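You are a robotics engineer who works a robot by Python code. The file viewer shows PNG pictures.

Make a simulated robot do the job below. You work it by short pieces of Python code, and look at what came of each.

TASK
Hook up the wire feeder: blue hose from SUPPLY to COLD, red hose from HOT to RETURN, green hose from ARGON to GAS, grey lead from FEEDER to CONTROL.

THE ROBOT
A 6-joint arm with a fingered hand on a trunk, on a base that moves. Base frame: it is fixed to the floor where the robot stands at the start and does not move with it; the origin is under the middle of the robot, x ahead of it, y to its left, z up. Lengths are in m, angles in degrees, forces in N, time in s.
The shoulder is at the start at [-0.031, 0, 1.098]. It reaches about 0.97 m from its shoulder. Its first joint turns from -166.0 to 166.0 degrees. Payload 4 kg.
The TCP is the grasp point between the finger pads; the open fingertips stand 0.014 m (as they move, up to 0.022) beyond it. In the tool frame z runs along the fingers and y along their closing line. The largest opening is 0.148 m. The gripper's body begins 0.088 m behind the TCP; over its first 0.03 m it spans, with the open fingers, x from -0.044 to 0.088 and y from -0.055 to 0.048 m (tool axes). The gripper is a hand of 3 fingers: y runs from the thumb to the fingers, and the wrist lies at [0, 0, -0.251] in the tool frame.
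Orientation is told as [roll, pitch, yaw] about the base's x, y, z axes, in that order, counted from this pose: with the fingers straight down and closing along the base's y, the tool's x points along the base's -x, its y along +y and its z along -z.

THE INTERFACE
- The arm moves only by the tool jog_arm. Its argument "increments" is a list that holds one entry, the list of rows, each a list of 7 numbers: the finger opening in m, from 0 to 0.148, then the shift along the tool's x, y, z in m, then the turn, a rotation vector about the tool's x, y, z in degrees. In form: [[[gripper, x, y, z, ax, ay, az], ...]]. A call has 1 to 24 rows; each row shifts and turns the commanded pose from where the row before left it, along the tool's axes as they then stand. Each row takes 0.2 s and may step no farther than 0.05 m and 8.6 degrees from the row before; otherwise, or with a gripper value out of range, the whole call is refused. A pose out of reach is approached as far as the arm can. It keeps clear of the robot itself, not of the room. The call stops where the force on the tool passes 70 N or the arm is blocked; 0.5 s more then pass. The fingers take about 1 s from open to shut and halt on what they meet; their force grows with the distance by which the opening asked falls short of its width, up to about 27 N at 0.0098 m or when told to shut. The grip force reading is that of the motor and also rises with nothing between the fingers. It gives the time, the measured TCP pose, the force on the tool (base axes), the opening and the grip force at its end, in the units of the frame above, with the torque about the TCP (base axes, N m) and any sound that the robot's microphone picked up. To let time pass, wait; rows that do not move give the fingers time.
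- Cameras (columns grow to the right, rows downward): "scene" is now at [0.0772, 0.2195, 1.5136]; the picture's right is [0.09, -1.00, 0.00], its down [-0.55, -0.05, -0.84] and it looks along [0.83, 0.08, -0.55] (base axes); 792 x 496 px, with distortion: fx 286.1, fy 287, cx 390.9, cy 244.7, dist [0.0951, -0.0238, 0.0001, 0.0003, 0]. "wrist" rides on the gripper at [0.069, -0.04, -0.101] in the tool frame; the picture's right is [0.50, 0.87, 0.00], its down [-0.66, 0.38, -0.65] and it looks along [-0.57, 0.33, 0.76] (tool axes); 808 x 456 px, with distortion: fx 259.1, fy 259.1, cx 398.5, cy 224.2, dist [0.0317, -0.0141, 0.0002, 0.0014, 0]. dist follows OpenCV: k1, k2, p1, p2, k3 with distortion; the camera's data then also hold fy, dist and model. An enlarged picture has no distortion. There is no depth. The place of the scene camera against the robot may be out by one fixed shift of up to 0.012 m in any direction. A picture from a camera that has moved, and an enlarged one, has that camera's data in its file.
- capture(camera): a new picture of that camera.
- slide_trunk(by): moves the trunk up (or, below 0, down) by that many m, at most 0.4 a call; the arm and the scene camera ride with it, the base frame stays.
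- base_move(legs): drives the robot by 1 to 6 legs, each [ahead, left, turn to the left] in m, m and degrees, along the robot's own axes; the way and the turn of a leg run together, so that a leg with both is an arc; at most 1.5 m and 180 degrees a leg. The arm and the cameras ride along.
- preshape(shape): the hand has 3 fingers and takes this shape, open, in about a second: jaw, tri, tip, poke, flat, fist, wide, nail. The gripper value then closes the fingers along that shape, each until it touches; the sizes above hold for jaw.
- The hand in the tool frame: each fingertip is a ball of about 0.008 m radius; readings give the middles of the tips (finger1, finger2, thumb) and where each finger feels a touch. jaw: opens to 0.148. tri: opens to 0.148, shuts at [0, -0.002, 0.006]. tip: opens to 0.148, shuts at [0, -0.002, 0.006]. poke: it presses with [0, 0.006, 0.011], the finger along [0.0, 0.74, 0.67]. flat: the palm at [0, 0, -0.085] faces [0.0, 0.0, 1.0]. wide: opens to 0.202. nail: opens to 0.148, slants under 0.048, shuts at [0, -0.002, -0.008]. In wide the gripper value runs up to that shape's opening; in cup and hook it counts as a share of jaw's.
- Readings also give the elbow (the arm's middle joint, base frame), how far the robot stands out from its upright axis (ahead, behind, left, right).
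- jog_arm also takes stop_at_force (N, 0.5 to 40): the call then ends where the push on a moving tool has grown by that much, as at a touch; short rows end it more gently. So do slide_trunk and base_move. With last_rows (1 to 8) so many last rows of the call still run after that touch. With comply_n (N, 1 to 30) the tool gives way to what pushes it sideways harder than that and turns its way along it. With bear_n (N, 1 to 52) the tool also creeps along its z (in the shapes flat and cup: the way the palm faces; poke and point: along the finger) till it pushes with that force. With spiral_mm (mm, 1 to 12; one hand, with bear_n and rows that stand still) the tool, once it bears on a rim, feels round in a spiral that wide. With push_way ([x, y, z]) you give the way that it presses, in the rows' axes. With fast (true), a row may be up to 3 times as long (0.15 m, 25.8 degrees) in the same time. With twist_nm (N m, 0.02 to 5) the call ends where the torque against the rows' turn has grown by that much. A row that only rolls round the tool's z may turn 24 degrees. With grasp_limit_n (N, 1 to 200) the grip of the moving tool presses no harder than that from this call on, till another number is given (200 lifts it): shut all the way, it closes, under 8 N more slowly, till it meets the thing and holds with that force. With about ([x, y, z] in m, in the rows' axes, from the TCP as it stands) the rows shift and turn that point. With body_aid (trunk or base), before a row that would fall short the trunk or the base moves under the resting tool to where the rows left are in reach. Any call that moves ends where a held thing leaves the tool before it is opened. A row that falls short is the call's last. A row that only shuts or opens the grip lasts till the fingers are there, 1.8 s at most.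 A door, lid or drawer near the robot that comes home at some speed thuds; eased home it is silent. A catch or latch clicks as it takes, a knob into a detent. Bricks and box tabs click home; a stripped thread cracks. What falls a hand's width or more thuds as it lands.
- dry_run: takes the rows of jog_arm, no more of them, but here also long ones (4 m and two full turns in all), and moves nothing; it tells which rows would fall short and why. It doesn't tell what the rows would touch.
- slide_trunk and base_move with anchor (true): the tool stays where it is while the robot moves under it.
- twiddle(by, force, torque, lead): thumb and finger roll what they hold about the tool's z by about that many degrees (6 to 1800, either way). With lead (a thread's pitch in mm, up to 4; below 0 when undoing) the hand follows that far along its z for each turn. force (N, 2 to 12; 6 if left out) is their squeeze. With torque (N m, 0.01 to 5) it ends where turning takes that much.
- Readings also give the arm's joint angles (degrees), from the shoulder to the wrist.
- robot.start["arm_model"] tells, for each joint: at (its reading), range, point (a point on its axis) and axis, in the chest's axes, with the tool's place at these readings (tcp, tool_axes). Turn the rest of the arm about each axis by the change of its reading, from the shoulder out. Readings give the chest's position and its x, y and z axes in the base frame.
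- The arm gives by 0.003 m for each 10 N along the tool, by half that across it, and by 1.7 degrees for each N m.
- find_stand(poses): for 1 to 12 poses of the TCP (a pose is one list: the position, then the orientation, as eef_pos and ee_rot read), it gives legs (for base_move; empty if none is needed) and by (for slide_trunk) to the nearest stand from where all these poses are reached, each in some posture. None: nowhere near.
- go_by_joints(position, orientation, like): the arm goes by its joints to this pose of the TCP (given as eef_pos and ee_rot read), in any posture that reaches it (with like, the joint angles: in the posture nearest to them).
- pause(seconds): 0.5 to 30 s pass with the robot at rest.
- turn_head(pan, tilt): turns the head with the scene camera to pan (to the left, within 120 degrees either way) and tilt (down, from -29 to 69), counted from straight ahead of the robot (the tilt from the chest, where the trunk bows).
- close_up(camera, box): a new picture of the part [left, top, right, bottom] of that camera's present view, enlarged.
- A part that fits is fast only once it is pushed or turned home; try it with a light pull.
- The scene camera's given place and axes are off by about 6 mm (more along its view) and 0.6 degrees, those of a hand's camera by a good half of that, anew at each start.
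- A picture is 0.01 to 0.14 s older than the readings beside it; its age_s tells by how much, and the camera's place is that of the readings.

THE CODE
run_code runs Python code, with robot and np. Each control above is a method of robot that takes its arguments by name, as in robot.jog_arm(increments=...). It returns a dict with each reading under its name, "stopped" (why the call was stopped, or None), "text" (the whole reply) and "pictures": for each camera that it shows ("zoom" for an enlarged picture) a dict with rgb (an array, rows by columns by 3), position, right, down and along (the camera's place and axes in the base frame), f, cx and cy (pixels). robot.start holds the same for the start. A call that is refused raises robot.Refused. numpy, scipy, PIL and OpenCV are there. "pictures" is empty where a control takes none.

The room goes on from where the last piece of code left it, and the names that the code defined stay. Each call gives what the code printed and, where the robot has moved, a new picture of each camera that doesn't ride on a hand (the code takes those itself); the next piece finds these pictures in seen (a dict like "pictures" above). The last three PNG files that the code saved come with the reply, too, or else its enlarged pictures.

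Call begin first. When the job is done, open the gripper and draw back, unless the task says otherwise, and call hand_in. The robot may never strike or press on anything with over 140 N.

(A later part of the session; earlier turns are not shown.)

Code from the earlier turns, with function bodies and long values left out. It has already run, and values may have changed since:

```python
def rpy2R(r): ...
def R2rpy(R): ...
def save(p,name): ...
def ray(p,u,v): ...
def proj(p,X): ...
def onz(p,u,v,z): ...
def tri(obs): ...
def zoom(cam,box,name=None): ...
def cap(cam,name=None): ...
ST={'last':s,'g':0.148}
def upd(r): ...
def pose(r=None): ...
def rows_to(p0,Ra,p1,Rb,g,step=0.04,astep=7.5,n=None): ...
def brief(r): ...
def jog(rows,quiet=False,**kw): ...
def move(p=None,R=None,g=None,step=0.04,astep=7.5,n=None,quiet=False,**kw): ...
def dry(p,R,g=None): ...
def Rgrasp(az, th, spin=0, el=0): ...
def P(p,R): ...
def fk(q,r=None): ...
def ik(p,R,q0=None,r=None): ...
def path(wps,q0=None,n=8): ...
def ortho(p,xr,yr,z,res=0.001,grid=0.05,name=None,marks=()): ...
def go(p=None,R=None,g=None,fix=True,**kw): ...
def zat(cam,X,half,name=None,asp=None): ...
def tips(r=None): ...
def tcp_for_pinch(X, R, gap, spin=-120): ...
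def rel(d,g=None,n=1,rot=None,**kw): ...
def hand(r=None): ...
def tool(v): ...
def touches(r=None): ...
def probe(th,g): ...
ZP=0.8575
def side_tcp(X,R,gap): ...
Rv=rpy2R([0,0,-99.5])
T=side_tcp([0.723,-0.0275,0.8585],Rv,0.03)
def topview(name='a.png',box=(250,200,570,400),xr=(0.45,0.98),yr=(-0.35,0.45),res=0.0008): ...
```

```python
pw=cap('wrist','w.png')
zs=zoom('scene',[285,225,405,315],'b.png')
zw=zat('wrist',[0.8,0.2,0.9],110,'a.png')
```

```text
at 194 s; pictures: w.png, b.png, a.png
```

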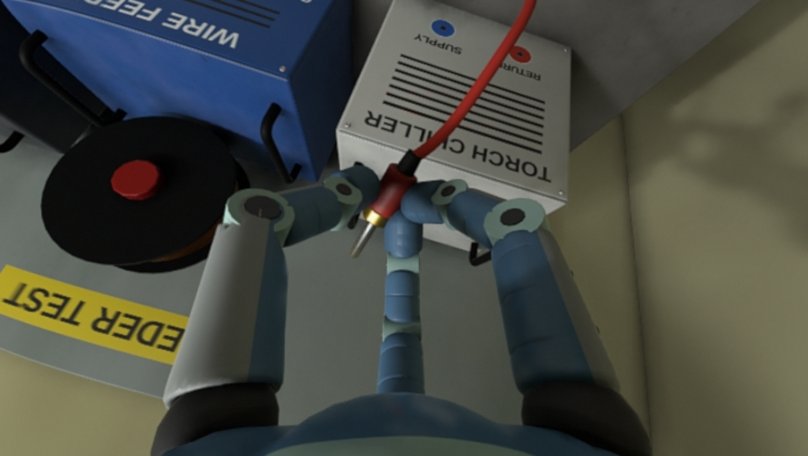

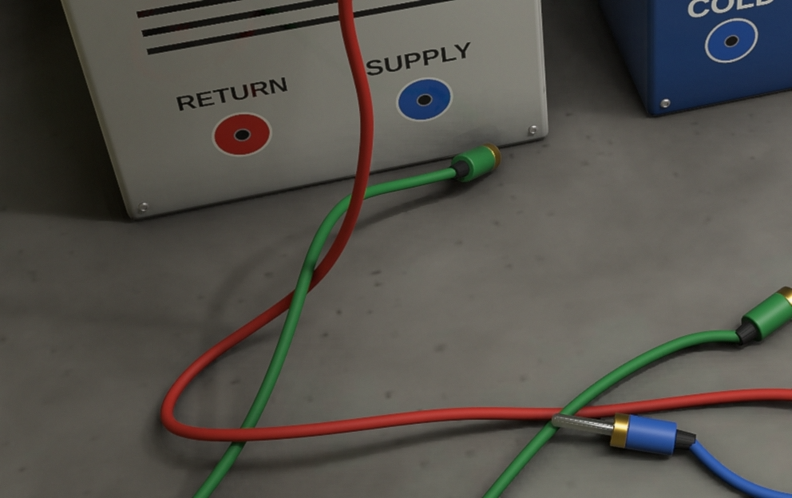

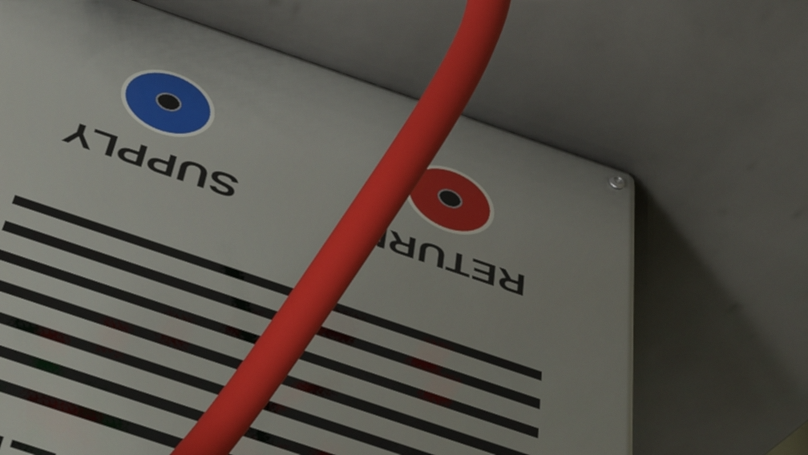

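```python
move([0.90,0.10,1.19],[0,-40,-15],step=0.015);
zoom('scene',[270,190,430,330],'a.png')
move([0.94,0.2,1.21],[0,-50,0],step=0.015);
zoom('scene',[270,190,430,330],'b.png')
move([0.90,0.32,1.22],[0,-50,15],step=0.015);
zoom('scene',[260,190,420,330],'c.png');
```

```text
t 196.2 pos [0.9001, 0.1021, 1.1867] rot [0.3, -40.0, -15.4] F [-0.2, 0.8, -1.2] T [-0.01, -0.03, 0.0] gap 0.0194 gf 12.2 J [-9.7, 27.3, 0.0, 60.1, -27.1, 51.3, -47.7]  
t 198.6 pos [0.9425, 0.1993, 1.2081] rot [0.2, -50.2, 0.1] F [0.0, -0.1, -0.2] T [-0.01, 0.0, -0.01] gap 0.0194 gf 11.6 J [-14.9, 32.0, 0.0, 53.7, -27.9, 40.6, -55.6]  
t 200.9 pos [0.9002, 0.3196, 1.2236] rot [-0.1, -49.9, 14.9] F [-0.1, 0.8, -0.7] T [0.02, -0.01, -0.02] gap 0.0194 gf 12.1 J [-23.1, 31.9, 0.0, 52.2, -21.5, 40.2, -66.2]
at 201 s; pictures: scene, a.png, b.png, c.png
```

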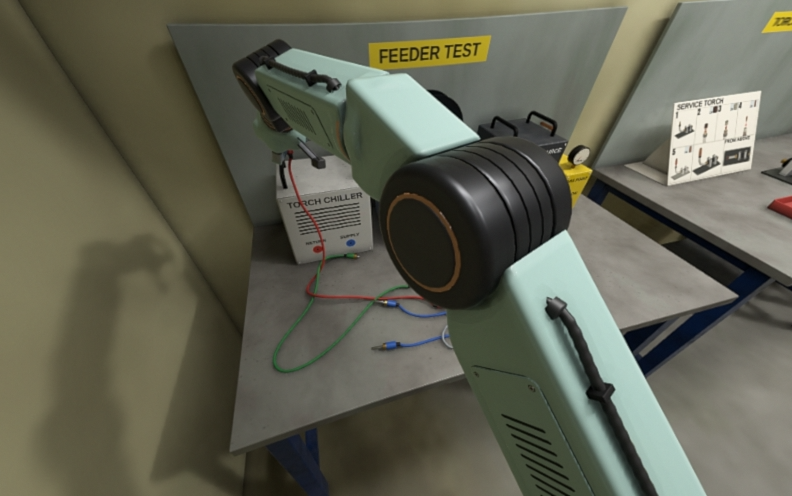

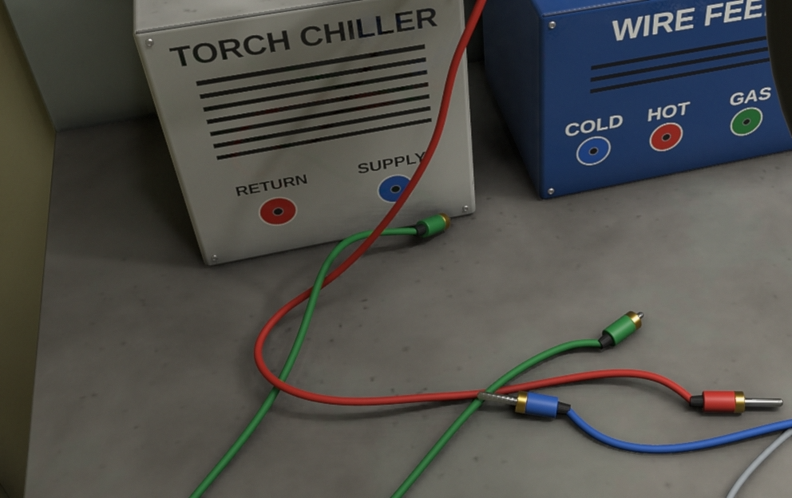

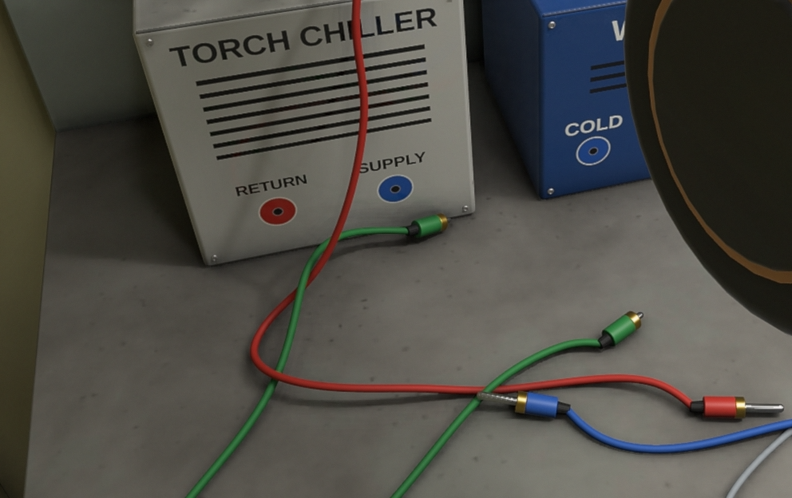

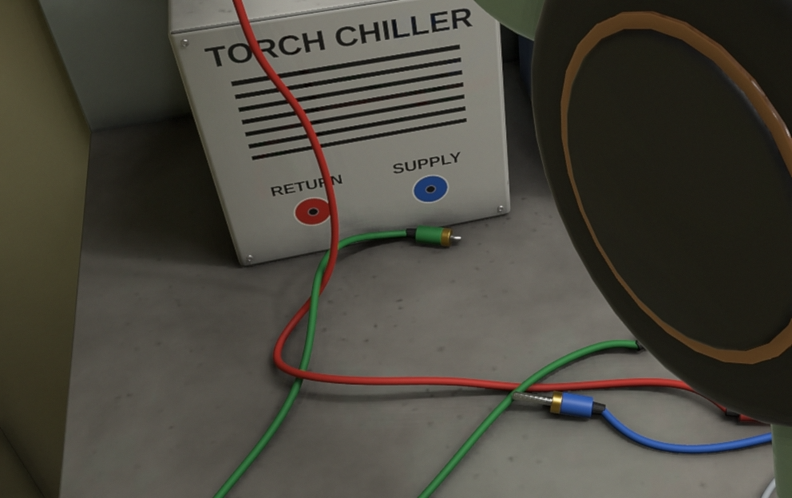

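```python
path([([0.88,0.15,1.30],rpy2R([0,-60,0])),([0.88,0.08,1.38],rpy2R([0,-70,0])),([0.88,0.0,1.5],rpy2R([0,-80,0]))],n=4)
move([0.88,0.15,1.30],[0,-60,0],step=0.015);
zoom('scene',[260,170,460,380],'a.png')
move([0.88,0.08,1.37],[0,-70,0],step=0.012);
zoom('scene',[260,170,460,380],'b.png');
```

```text
[0.88 0.15 1.3 ] [-14.  13.  76. -40.  30. -45.] err 0.000 min|J6| 30 
[0.88 0.08 1.38] [ -6.   7.  78. -37.  21. -52.] err 0.000 min|J6| 21 
[0.88 0.   1.5 ] [  5.   5.  67.  -5.  19. -85.] err 0.000 min|J6| 19 
t 204.2 pos [0.8791, 0.1495, 1.2995] rot [-0.5, -59.6, 0.2] F [0.2, 0.6, -1.1] T [-0.01, -0.02, 0.01] gap 0.0194 gf 12.1 J [-13.5, 13.4, 0.0, 75.1, -39.2, 30.4, -46.3]  
t 207.3 pos [0.8783, 0.0807, 1.3708] rot [0.4, -70.4, -0.3] F [0.8, 0.0, -1.2] T [0.05, 0.0, -0.04] gap 0.0194 gf 12.0 J [-5.6, 6.5, 0.0, 80.1, -40.1, 18.5, -48.0]
at 209 s; pictures: scene, a.png, b.png
```

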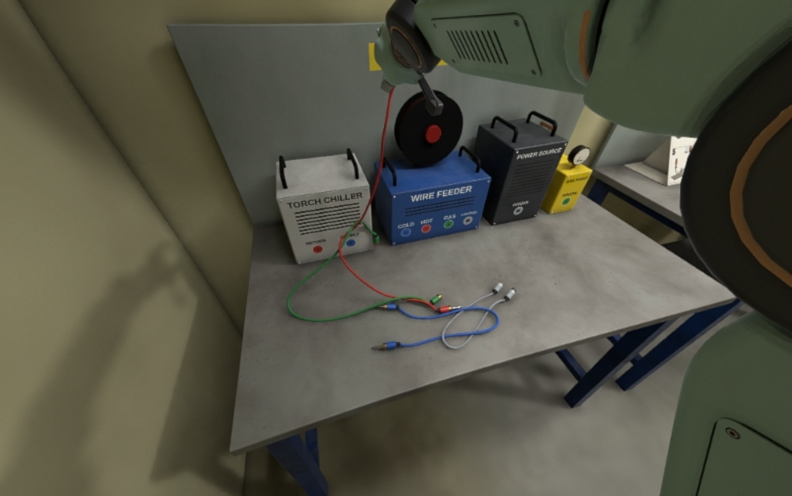

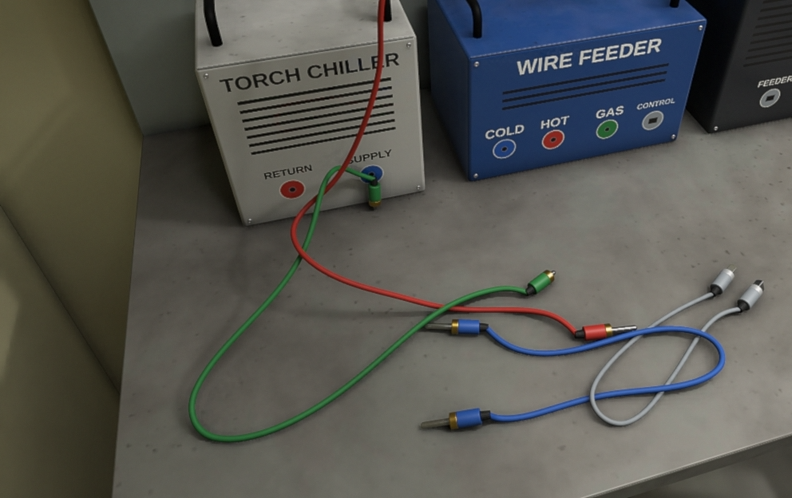

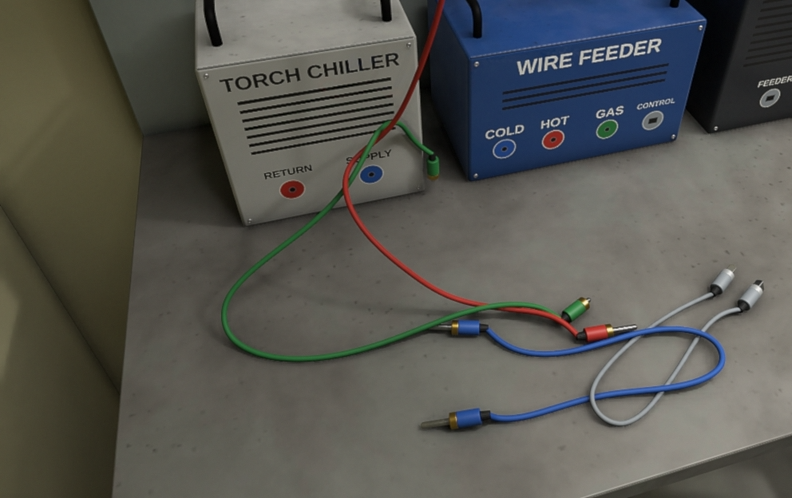

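```python
path([([0.85,0.06,1.2],rpy2R([0,-40,-20])),([0.84,-0.02,1.02],rpy2R([0,-10,-60])),([0.84,-0.08,0.9],rpy2R([0,0,-80]))],n=4)
move([0.85,0.06,1.2],[0,-40,-20],step=0.015)
move([0.84,-0.02,1.02],[0,-10,-60],step=0.015)
move([0.84,-0.08,0.9],[0,0,-80],step=0.015)
topview('a.png');
```

```text
[0.85 0.06 1.2 ] [ -8.  17.  75. -31.  49. -41.] err 0.000 min|J6| 27 
[ 0.84 -0.02  1.02] [  4.  40.  56.  -9.  71. -24.] err 0.000 min|J6| 54 
[ 0.84 -0.08  0.9 ] [ 12.  51.  55.   2.  66. -16.] err 0.000 min|J6| 66 
t 211.6 pos [0.8507, 0.0617, 1.1981] rot [0.0, -39.9, -20.0] F [0.4, -0.4, -0.4] T [0.0, -0.04, 0.02] gap 0.0194 gf 11.9 J [-8.2, 17.8, 0.0, 73.9, -30.6, 49.1, -41.4]  
t 215.2 pos [0.8402, -0.023, 1.0212] rot [0.1, -10.0, -60.0] F [0.2, 0.2, -0.6] T [0.02, 0.03, 0.01] gap 0.0194 gf 11.9 J [4.1, 40.0, 0.0, 55.4, -8.6, 71.5, -24.7]  
t 217.3 pos [0.8414, -0.079, 0.8976] rot [-0.2, -0.2, -79.7] F [0.2, -0.2, 0.2] T [0.02, 0.04, 0.0] gap 0.0194 gf 11.9 J [12.1, 51.4, 0.0, 53.5, 1.8, 66.6, -16.1]
at 217 s; pictures: scene, a.png
```

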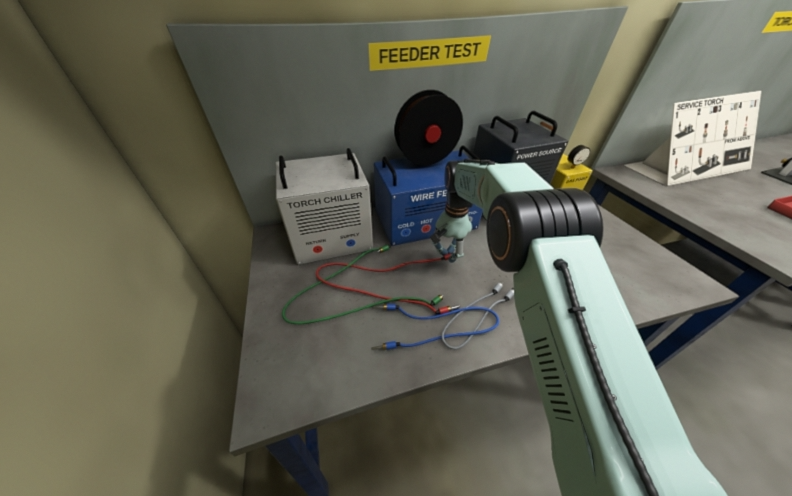

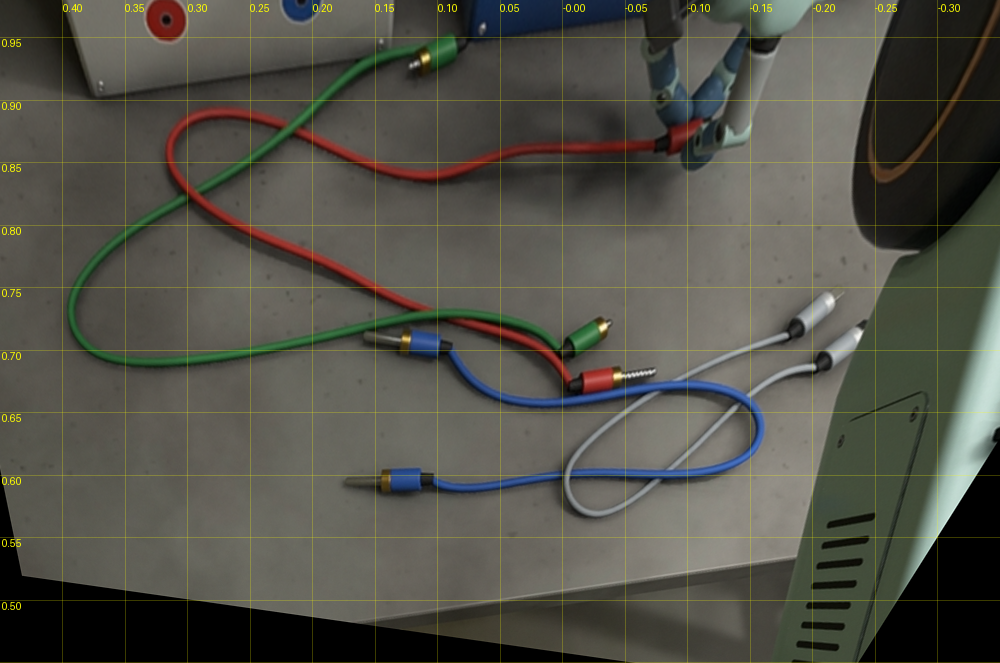

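```python
def put_down(g=0.03,zmin=0.860,up=0.05):
    p,R=pose()
    r=move([p[0],p[1],zmin],R,step=0.004,stop_at_force=2.5)
    jog([[g,0,0,0,0,0,0]]*3,quiet=True)
    rel([0,0,up],g,n=4)
put_down()
go([0.70,0.1,1.0],[0,0,-90],0.03,fix=False)
go([0.69,0.31,0.93],[0,0,-90],0.05,fix=False)
zw=zat('wrist',[0.69,0.31,ZP],200,'w.png')
ortho(zw,(0.62,0.80),(0.2,0.42),0.8525,0.0003,0.01,'a.png',marks=tips());
```

```text
t 220.0 pos [0.8397, -0.0798, 0.866] rot [-0.2, -0.1, -79.7] F [0.0, -0.3, 1.0] T [0.0, -0.02, 0.03] gap 0.0196 gf 11.8 J [12.1, 53.6, 0.0, 54.5, 1.9, 63.4, -16.3] STOP: stopped in row 10: the force on the tool changed by as much as was asked; the commanded pose now lies on the row's line, as far along as the tool got
t 222.3 pos [0.838, -0.08, 0.9171] rot [-0.1, -0.2, -79.7] F [0.7, 0.3, 0.7] T [-0.01, -0.01, 0.0] gap 0.0289 gf 0.0 J [12.3, 49.5, 0.0, 54.1, 1.8, 67.8, -16.3]  
t 224.3 pos [0.7031, 0.1027, 0.9993] rot [0.1, 0.0, -90.1] F [-0.1, 0.1, 0.2] T [-0.01, 0.0, -0.01] gap 0.0289 gf 0.1 J [-6.2, 23.1, 0.0, 89.1, -1.0, 58.9, 13.7]  
t 225.9 pos [0.6869, 0.3079, 0.9308] rot [0.0, -0.1, -90.1] F [-0.4, 0.1, 0.0] T [0.03, -0.01, 0.0] gap 0.048 gf 0.1 J [-26.2, 38.4, 0.0, 75.0, -4.6, 58.7, 35.3]
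at 226 s; pictures: scene, w.png, a.png
```

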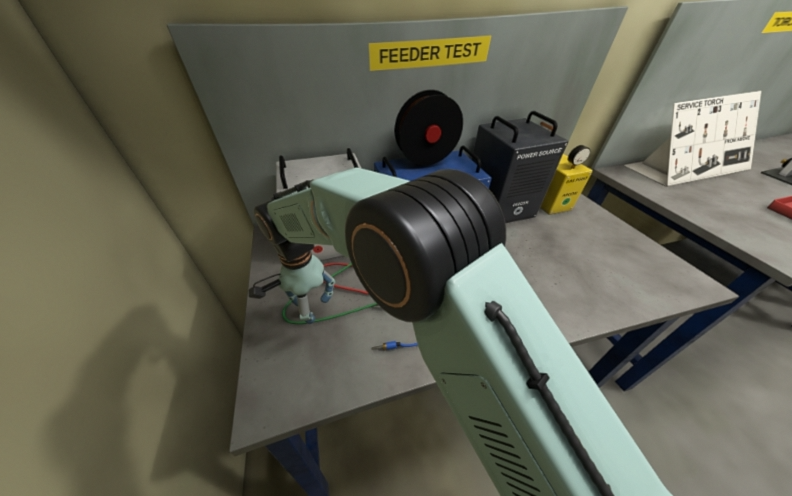

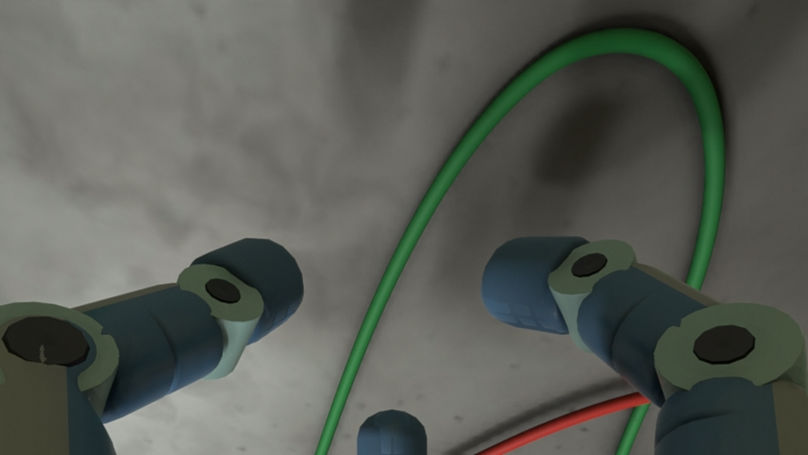

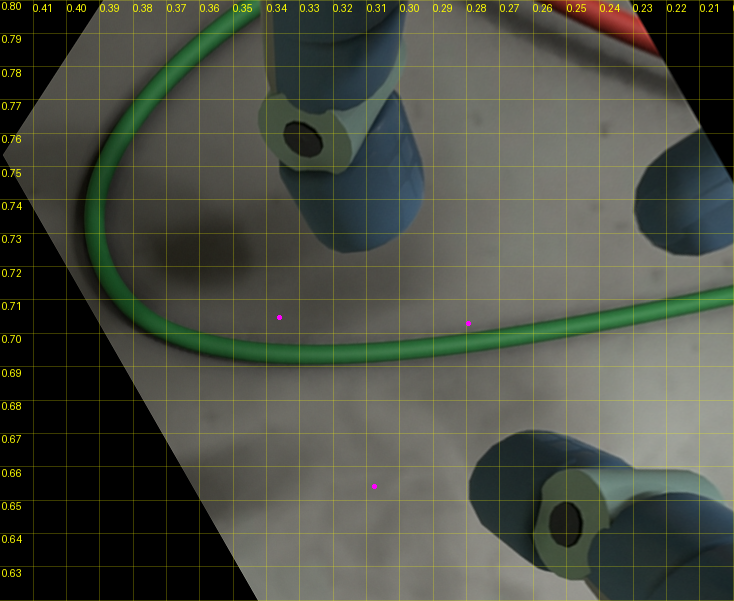

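```python
def grab_hose(X,yaw,g=0.02,lim=15):
    R=rpy2R([0,0,yaw]);T=np.array([X[0],X[1],0.8645])-R@np.array([0,-0.003,0])
    go(T+[0,0,0.018],R,g)
    r=move(T+[0,0,-0.006],R,g,step=0.003,stop_at_force=3,quiet=True)
    rel([0,0,-0.001],quiet=True)
    r=jog([[0.0,0,0,0,0,0,0]]*5,grasp_limit_n=lim);hand()
    r=rel([0,0,0.02],0.0,n=4);hand()
    return r
grab_hose([0.6935,0.325],-90)
zw=zoom('wrist',[280,120,520,280],'w.png')
```

```text
t 227.2 pos [0.6974, 0.3257, 0.8828] rot [0.0, 0.1, -90.1] F [0.0, 0.5, 0.4] T [-0.03, -0.02, -0.01] gap 0.0178 gf 0.1 J [-26.8, 45.0, 0.0, 70.7, -4.7, 56.4, 36.1]  
t 231.4 pos [0.6966, 0.326, 0.8656] rot [-0.2, 0.3, -89.7] F [-1.1, -0.9, 5.8] T [0.02, 0.02, 0.0] gap 0.0001 gf 14.4 J [-26.6, 46.5, 0.0, 70.8, -4.5, 55.0, 35.6]  
tips [[0.0056, 0.004, 0.0071], [-0.0063, 0.0039, 0.0065], [0.0005, -0.0104, 0.0064]] touch ['touch: [-, [-0.0059, 0.0011, 0.0143], -]']
t 233.1 pos [0.6967, 0.3269, 0.8831] rot [-0.3, 0.3, -89.7] F [0.0, 0.5, -0.4] T [-0.01, 0.0, 0.03] gap 0.0001 gf 15.2 J [-26.7, 45.1, 0.0, 70.3, -4.3, 56.8, 35.5]  
tips [[0.005, 0.0033, 0.007], [-0.0044, 0.0042, 0.0054], [0.0003, -0.0083, 0.0065]] touch []
at 234 s; pictures: scene, w.png
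```

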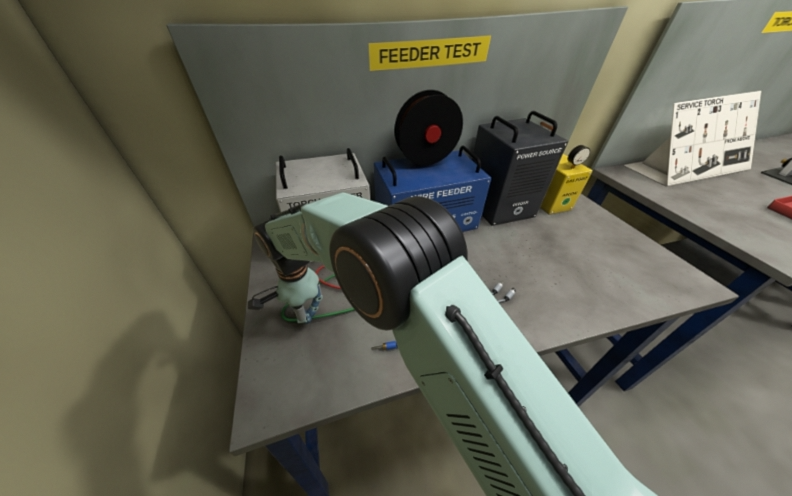

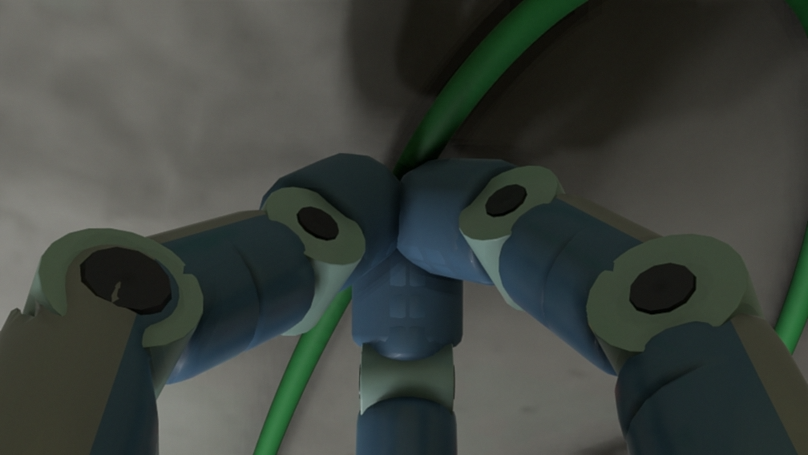

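```python
rel([0,0,0.03],0.03,n=3)
upd(robot.preshape(shape='nail'));ST['g']=0.148
jog([[0.018,0,0,0,0,0,0]]*2,quiet=True)
zw=zat('wrist',[0.69,0.32,ZP],200)
ortho(zw,(0.65,0.75),(0.27,0.38),0.8525,0.0003,0.01,'a.png',marks=tips());
def nail_grab(X,yaw,g=0.018,lim=8):
    R=rpy2R([0,0,yaw]);T=np.array([X[0],X[1],0.85])-R@np.array([0,-0.003,0])
    go(T+[0,0,0.018],R,g)
    r=move(T+[0,0,-0.006],R,g,step=0.003,stop_at_force=3,quiet=True);brief(r)
    r=jog([[0.0,0,0,0,0,0,0]]*6,grasp_limit_n=lim,bear_n=3);hand()
    r=rel([0,0,0.024],0.0,n=4);hand()
    return r
nail_grab([0.6935,0.325],-90)
zw=zoom('wrist',[280,120,520,280],'w.png')
```

```text
t 234.8 pos [0.6983, 0.3279, 0.9148] rot [-0.3, 0.3, -89.7] F [0.4, 0.8, 0.1] T [-0.01, 0.01, 0.01] gap 0.031 gf 0.2 J [-27.0, 43.0, 0.0, 69.0, -4.2, 60.2, 35.5]  
t 240.3 pos [0.6966, 0.3257, 0.8683] rot [0.2, 0.1, -89.7] F [0.6, -0.1, 0.7] T [-0.01, -0.02, 0.0] gap 0.0174 gf 0.1 J [-26.7, 46.1, 0.0, 71.3, -4.9, 54.6, 36.0]  
t 242.6 pos [0.6959, 0.3229, 0.85] rot [-0.3, 0.2, -90.4] F [-0.2, 0.4, 0.1] T [-0.01, 0.02, 0.02] gap 0.0175 gf 0.2 J [-26.3, 47.8, 0.0, 71.1, -4.5, 53.4, 36.0] STOP: stopped in row 9: the force on the tool changed by as much as was asked; the commanded pose now lies on the row's line, as far along as the tool got
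t 244.3 pos [0.6972, 0.3252, 0.85] rot [-0.3, 0.2, -90.4] F [0.9, 0.4, 2.4] T [0.01, 0.01, 0.02] gap 0.0036 gf 8.3 J [-26.3, 47.8, 0.0, 71.0, -4.4, 53.4, 35.9]  
tips [[0.01, 0.006, -0.0071], [-0.008, 0.0058, -0.0085], [0.0003, -0.0096, -0.0071]] touch ['touch: [[0.0096, 0.0063, 0.0018], -, [-0.0011, -0.0064, 0.0002]]']
t 245.9 pos [0.6975, 0.3247, 0.8723] rot [-0.3, 0.2, -90.4] F [-0.2, 0.2, -0.6] T [-0.02, -0.01, 0.02] gap 0.0032 gf 8.0 J [-26.5, 45.8, 0.0, 71.0, -4.4, 55.5, 35.9]  
tips [[0.0102, 0.0048, -0.0065], [-0.008, 0.0058, -0.0085], [0.0003, -0.0096, -0.0071]] touch []
at 247 s; pictures: scene, a.png, w.png
```

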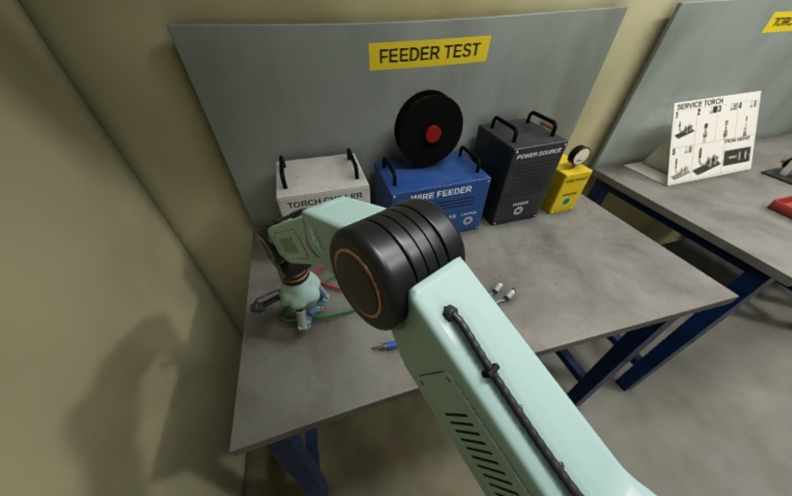

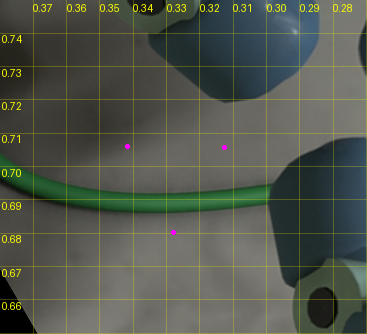

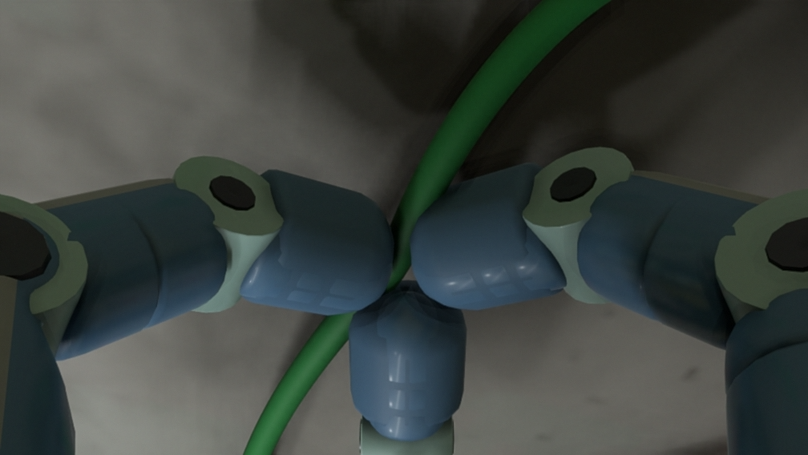

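```python
move([0.62,0.335,0.90],[0,0,-90],step=0.012);hand()
move([0.55,0.33,0.92],[0,0,-90],step=0.012);hand()
pw=cap('wrist','w.png')
topview('a.png');
```

```text
t 252.4 pos [0.6186, 0.3338, 0.903] rot [-0.1, 0.2, -89.8] F [0.3, 0.2, 0.1] T [-0.04, 0.02, -0.01] gap 0.0031 gf 8.0 J [-31.9, 35.3, 0.0, 87.2, -5.8, 50.0, 41.9]  
tips [[0.0102, 0.0048, -0.0065], [-0.0069, 0.0058, -0.0091], [0.0003, -0.0096, -0.0071]] touch []
t 254.4 pos [0.5511, 0.3298, 0.9169] rot [0.0, -0.2, -89.9] F [-0.1, -0.6, 0.2] T [0.0, 0.03, -0.04] gap 0.0031 gf 7.9 J [-36.7, 27.8, 0.0, 99.6, -7.6, 45.8, 48.4]  
tips [[0.0102, 0.0048, -0.0065], [-0.0069, 0.0058, -0.0091], [0.0003, -0.0096, -0.0071]] touch []
at 255 s; pictures: scene, w.png, a.png
```

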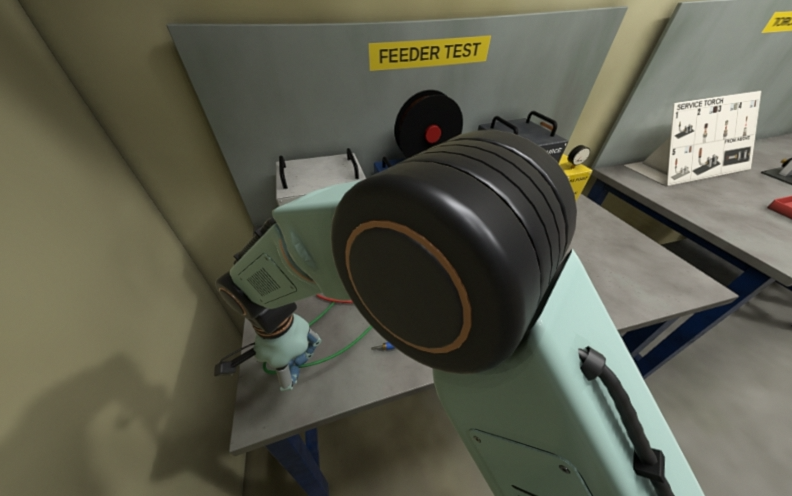

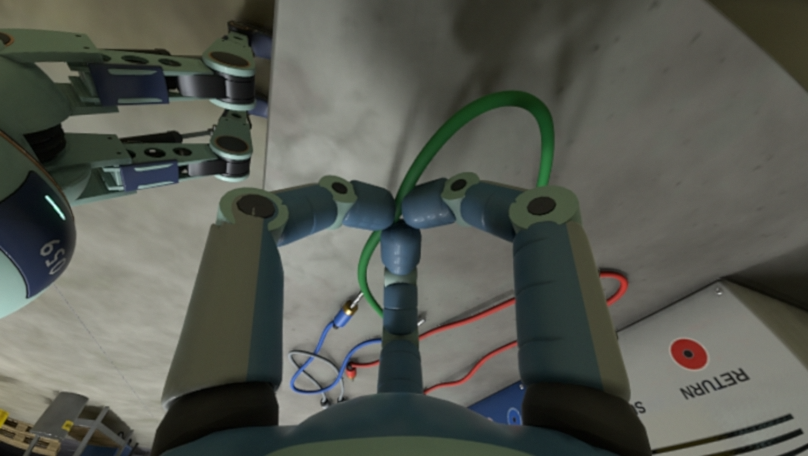

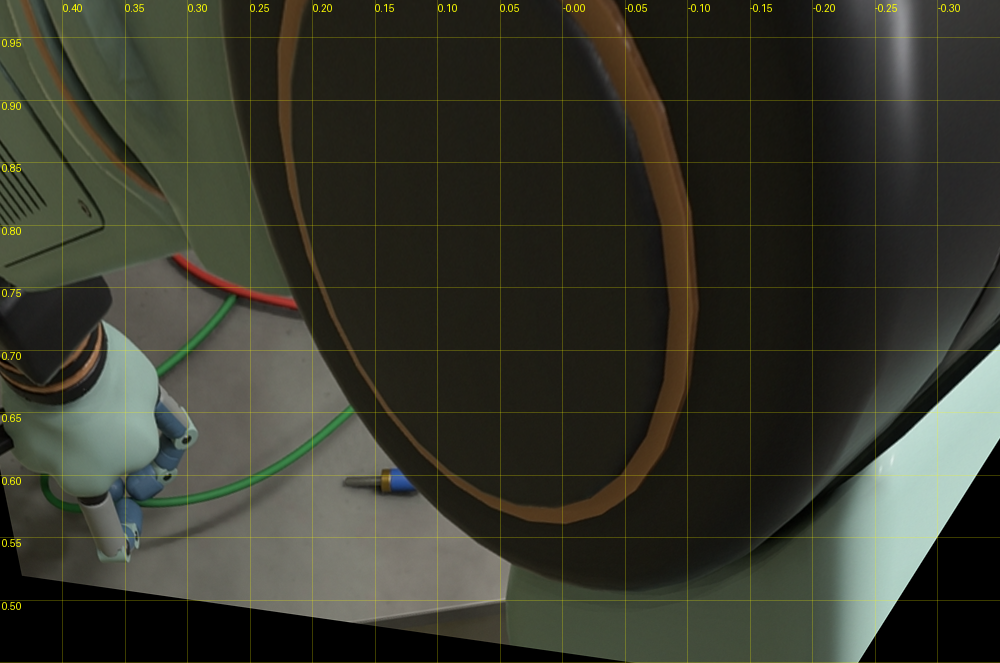

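```python
move([0.54,0.31,0.95],[0,0,-65],step=0.012);hand()
pw=cap('wrist','w.png')
zw=zat('wrist',[0.78,0.18,ZP],150,'b.png')
ortho(zw,(0.6,0.98),(-0.1,0.4),0.853,0.0006,0.05,'a.png');
```

```text
t 255.9 pos [0.5397, 0.3095, 0.9501] rot [0.3, 0.0, -65.1] F [0.4, -0.6, 0.7] T [-0.03, -0.03, -0.07] gap 0.0031 gf 8.1 J [-36.2, 21.8, 0.0, 103.6, -7.3, 47.4, 22.7]  
tips [[0.0102, 0.0048, -0.0065], [-0.0069, 0.0058, -0.0091], [0.0003, -0.0096, -0.0071]] touch []
at 256 s; pictures: scene, w.png, b.png, a.png
```

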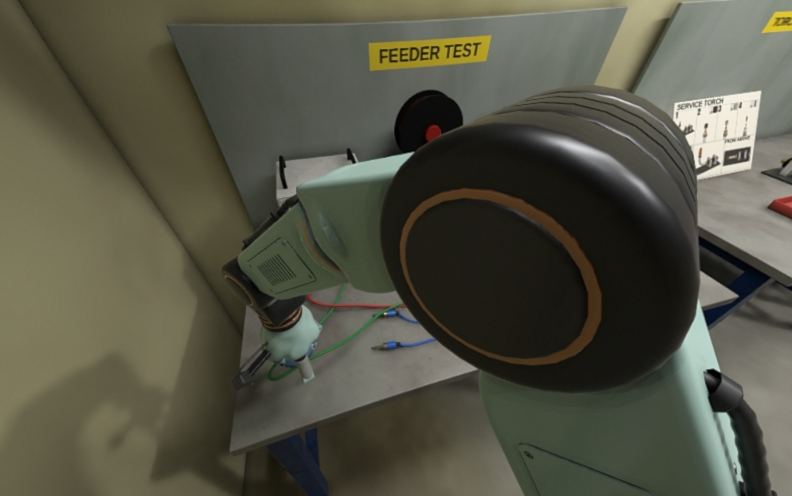

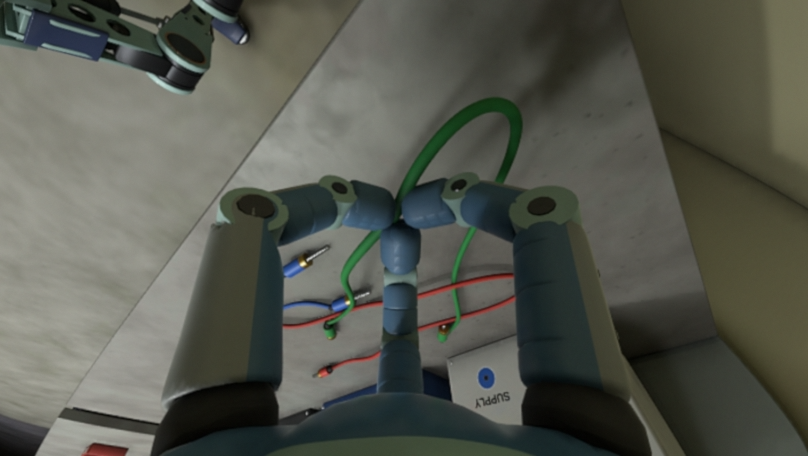

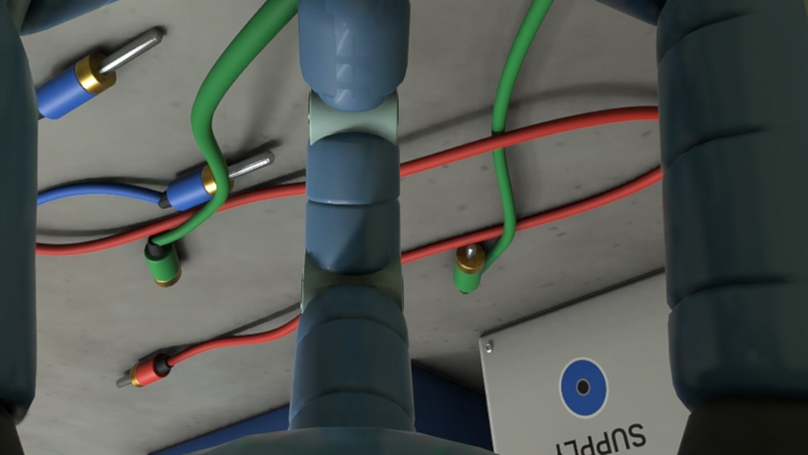

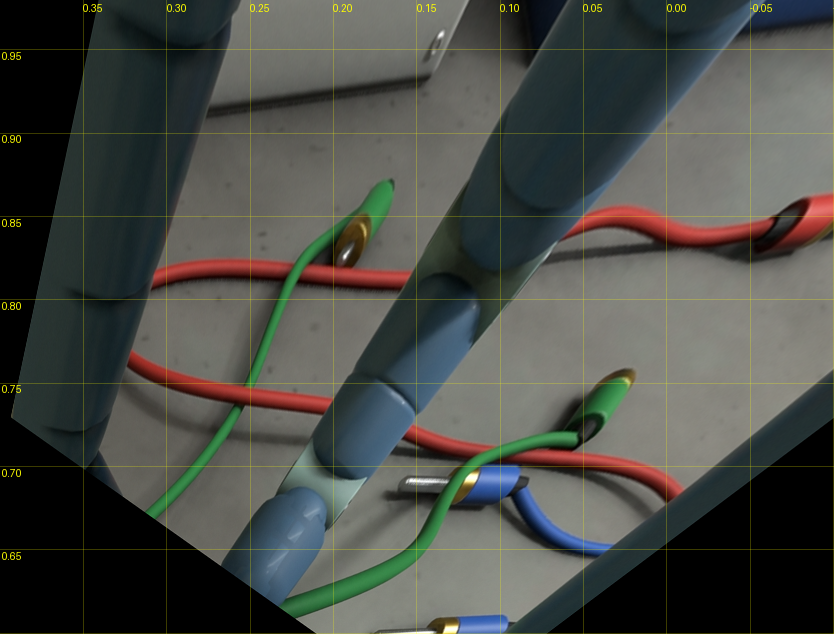

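```python
move([0.58,0.18,1.08],[0,-15,-65],step=0.012);hand()
pw=cap('wrist','w.png')
move([0.60,0.08,1.17],[0,-25,-65],step=0.012);hand()
zoom('scene',[260,170,480,380],'b.png');pw=cap('wrist','a.png')
```

```text
t 259.7 pos [0.5806, 0.1815, 1.0808] rot [-0.1, -15.3, -64.9] F [0.5, -0.4, -0.9] T [0.03, 0.01, -0.01] gap 0.0032 gf 8.3 J [-29.8, 8.3, 0.0, 101.4, -21.0, 67.3, 20.4]  
tips [[0.0102, 0.0048, -0.0065], [-0.0069, 0.0058, -0.0091], [0.0003, -0.0096, -0.0071]] touch []
t 262.6 pos [0.6016, 0.0784, 1.1698] rot [-0.4, -24.9, -65.0] F [0.2, -0.4, -0.7] T [0.01, 0.01, 0.03] gap 0.0032 gf 8.0 J [-22.2, 0.1, 0.0, 98.8, -29.0, 76.8, 11.7]  
tips [[0.0102, 0.0048, -0.0065], [-0.0069, 0.0058, -0.0091], [0.0003, -0.0096, -0.0071]] touch []
at 263 s; pictures: scene, w.png, b.png, a.png
```

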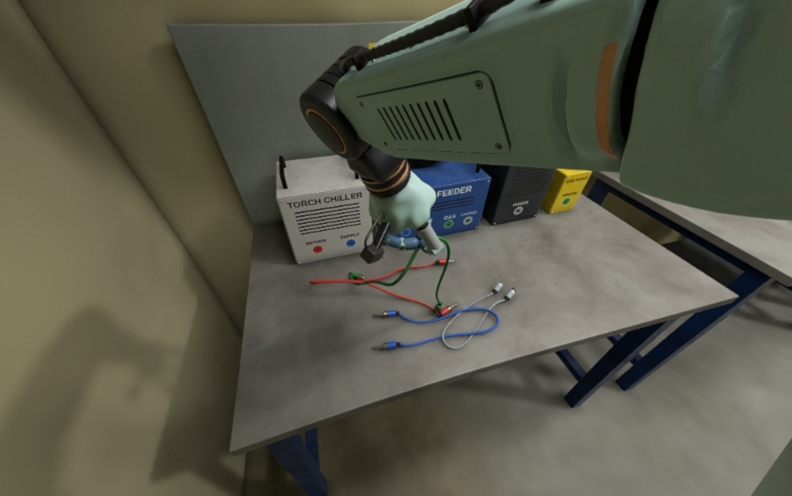

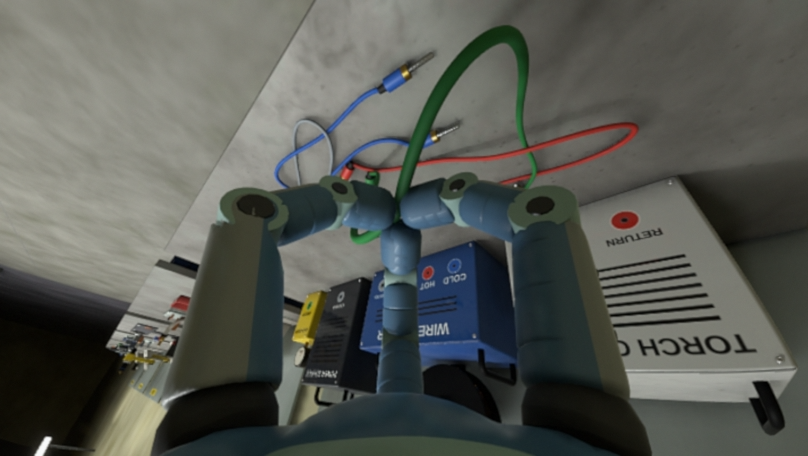

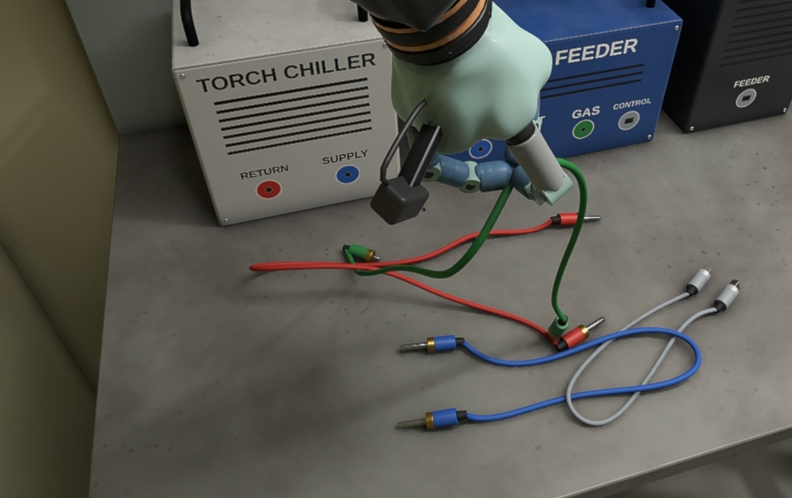

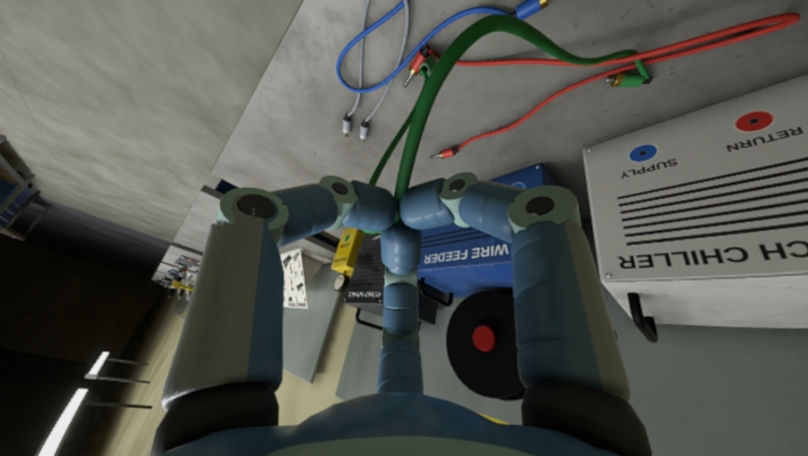

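```python
move([0.68,0.12,1.28],[0,-35,-65],step=0.012);hand()
zoom('scene',[280,200,460,350],'a.png')
move([0.68,0.14,1.36],[0,-45,-65],step=0.012);hand()
zoom('scene',[280,180,460,350],'b.png');pw=cap('wrist','w.png')
```

```text
t 265.6 pos [0.6782, 0.1197, 1.2789] rot [0.4, -35.0, -65.1] F [-0.2, 0.0, -1.2] T [0.04, -0.04, -0.03] gap 0.0032 gf 8.0 J [-27.6, 14.5, 0.0, 64.7, -38.9, 97.1, 5.7]  
tips [[0.0097, 0.0051, -0.0068], [-0.0069, 0.0058, -0.0091], [0.0002, -0.0109, -0.0074]] touch []
t 268.8 pos [0.6807, 0.1407, 1.3616] rot [-0.4, -44.8, -64.7] F [0.5, -0.3, -0.6] T [0.03, 0.03, 0.0] gap 0.0032 gf 7.9 J [-33.7, 23.1, 0.0, 42.0, -52.6, 112.0, -3.3]  
tips [[0.0089, 0.005, -0.0082], [-0.0069, 0.0058, -0.0091], [0.0002, -0.0109, -0.0074]] touch []
at 271 s; pictures: scene, a.png, b.png, w.png
```

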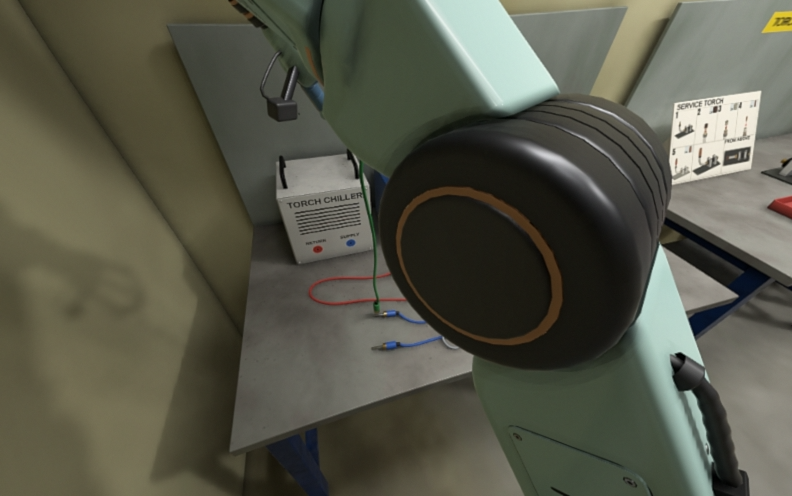

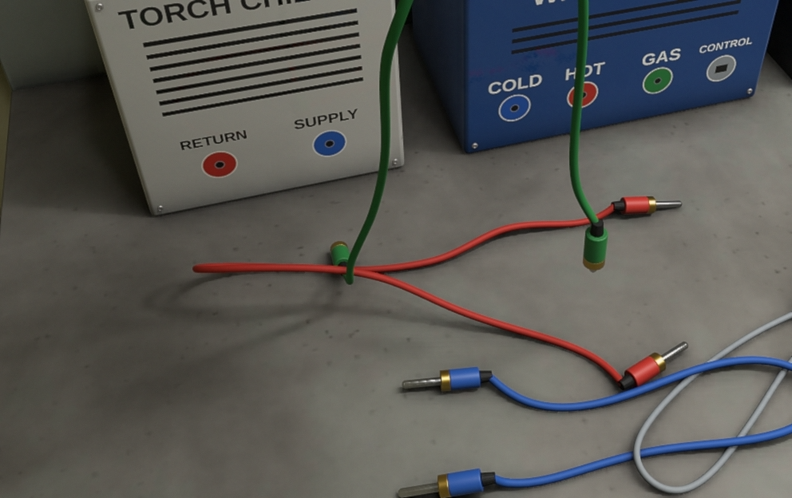

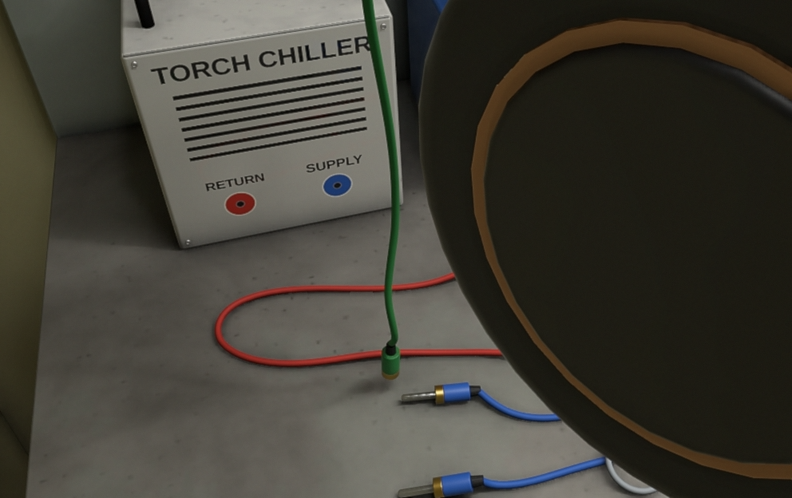

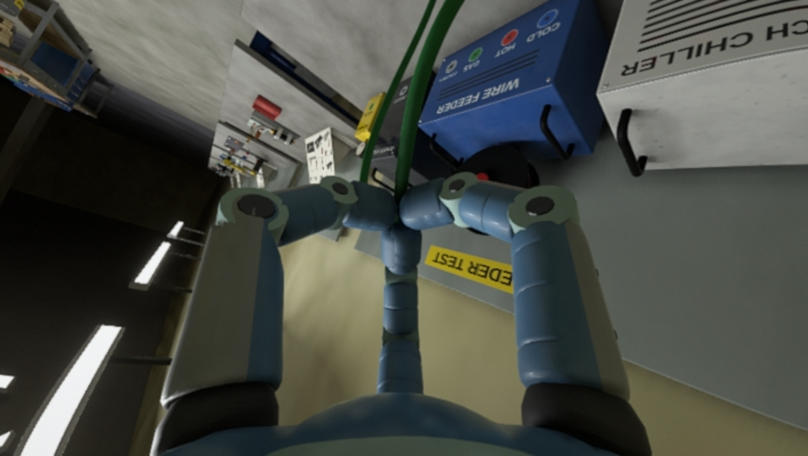

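```python
path([([0.72,0.05,1.39],rpy2R([0,-60,-50])),([0.86,-0.33,1.39],rpy2R([0,-60,-40])),([0.85,-0.36,1.32],rpy2R([0,-55,-40])),([0.63,-0.66,0.89],rpy2R([0,-30,-45]))],n=6)
move([0.72,0.10,1.39],[0,-58,-55],step=0.012);
move([0.86,-0.33,1.39],[0,-60,-40],step=0.012);hand()
upd(robot.turn_head(pan=-30,tilt=42))
zoom('scene',[330,130,630,330],'a.png');
```

```text
[0.72 0.05 1.39] [-27.   7.  71. -64.  86.  -7.] err 0.000 min|J6| 86 
[ 0.86 -0.33  1.39] [ 28.  22.  47. -19.  47. -63.] err 0.000 min|J6| 47 
[ 0.85 -0.36  1.32] [ 32.  22.  56. -15.  41. -66.] err 0.000 min|J6| 41 
[ 0.63 -0.66  0.89] [  63.   57.   59.   24.   32. -116.] err 0.000 min|J6| 26 
t 276.5 pos [0.7194, 0.1008, 1.3887] rot [0.4, -58.2, -55.1] F [0.5, 0.1, -0.4] T [0.02, 0.04, 0.03] gap 0.0029 gf 7.7 J [-31.8, 15.7, 0.0, 56.9, -63.6, 96.9, -7.0]  
t 285.8 pos [0.8565, -0.3305, 1.3907] rot [0.2, -60.0, -40.5] F [-0.1, 0.7, -0.3] T [0.02, -0.01, 0.02] gap 0.0029 gf 8.4 J [28.6, 22.0, 0.0, 47.5, -19.3, 46.9, -63.0]  
tips [[0.0083, 0.0043, -0.0079], [-0.0069, 0.0058, -0.0091], [0.0002, -0.0109, -0.0074]] touch []
at 289 s; pictures: scene, a.png
```

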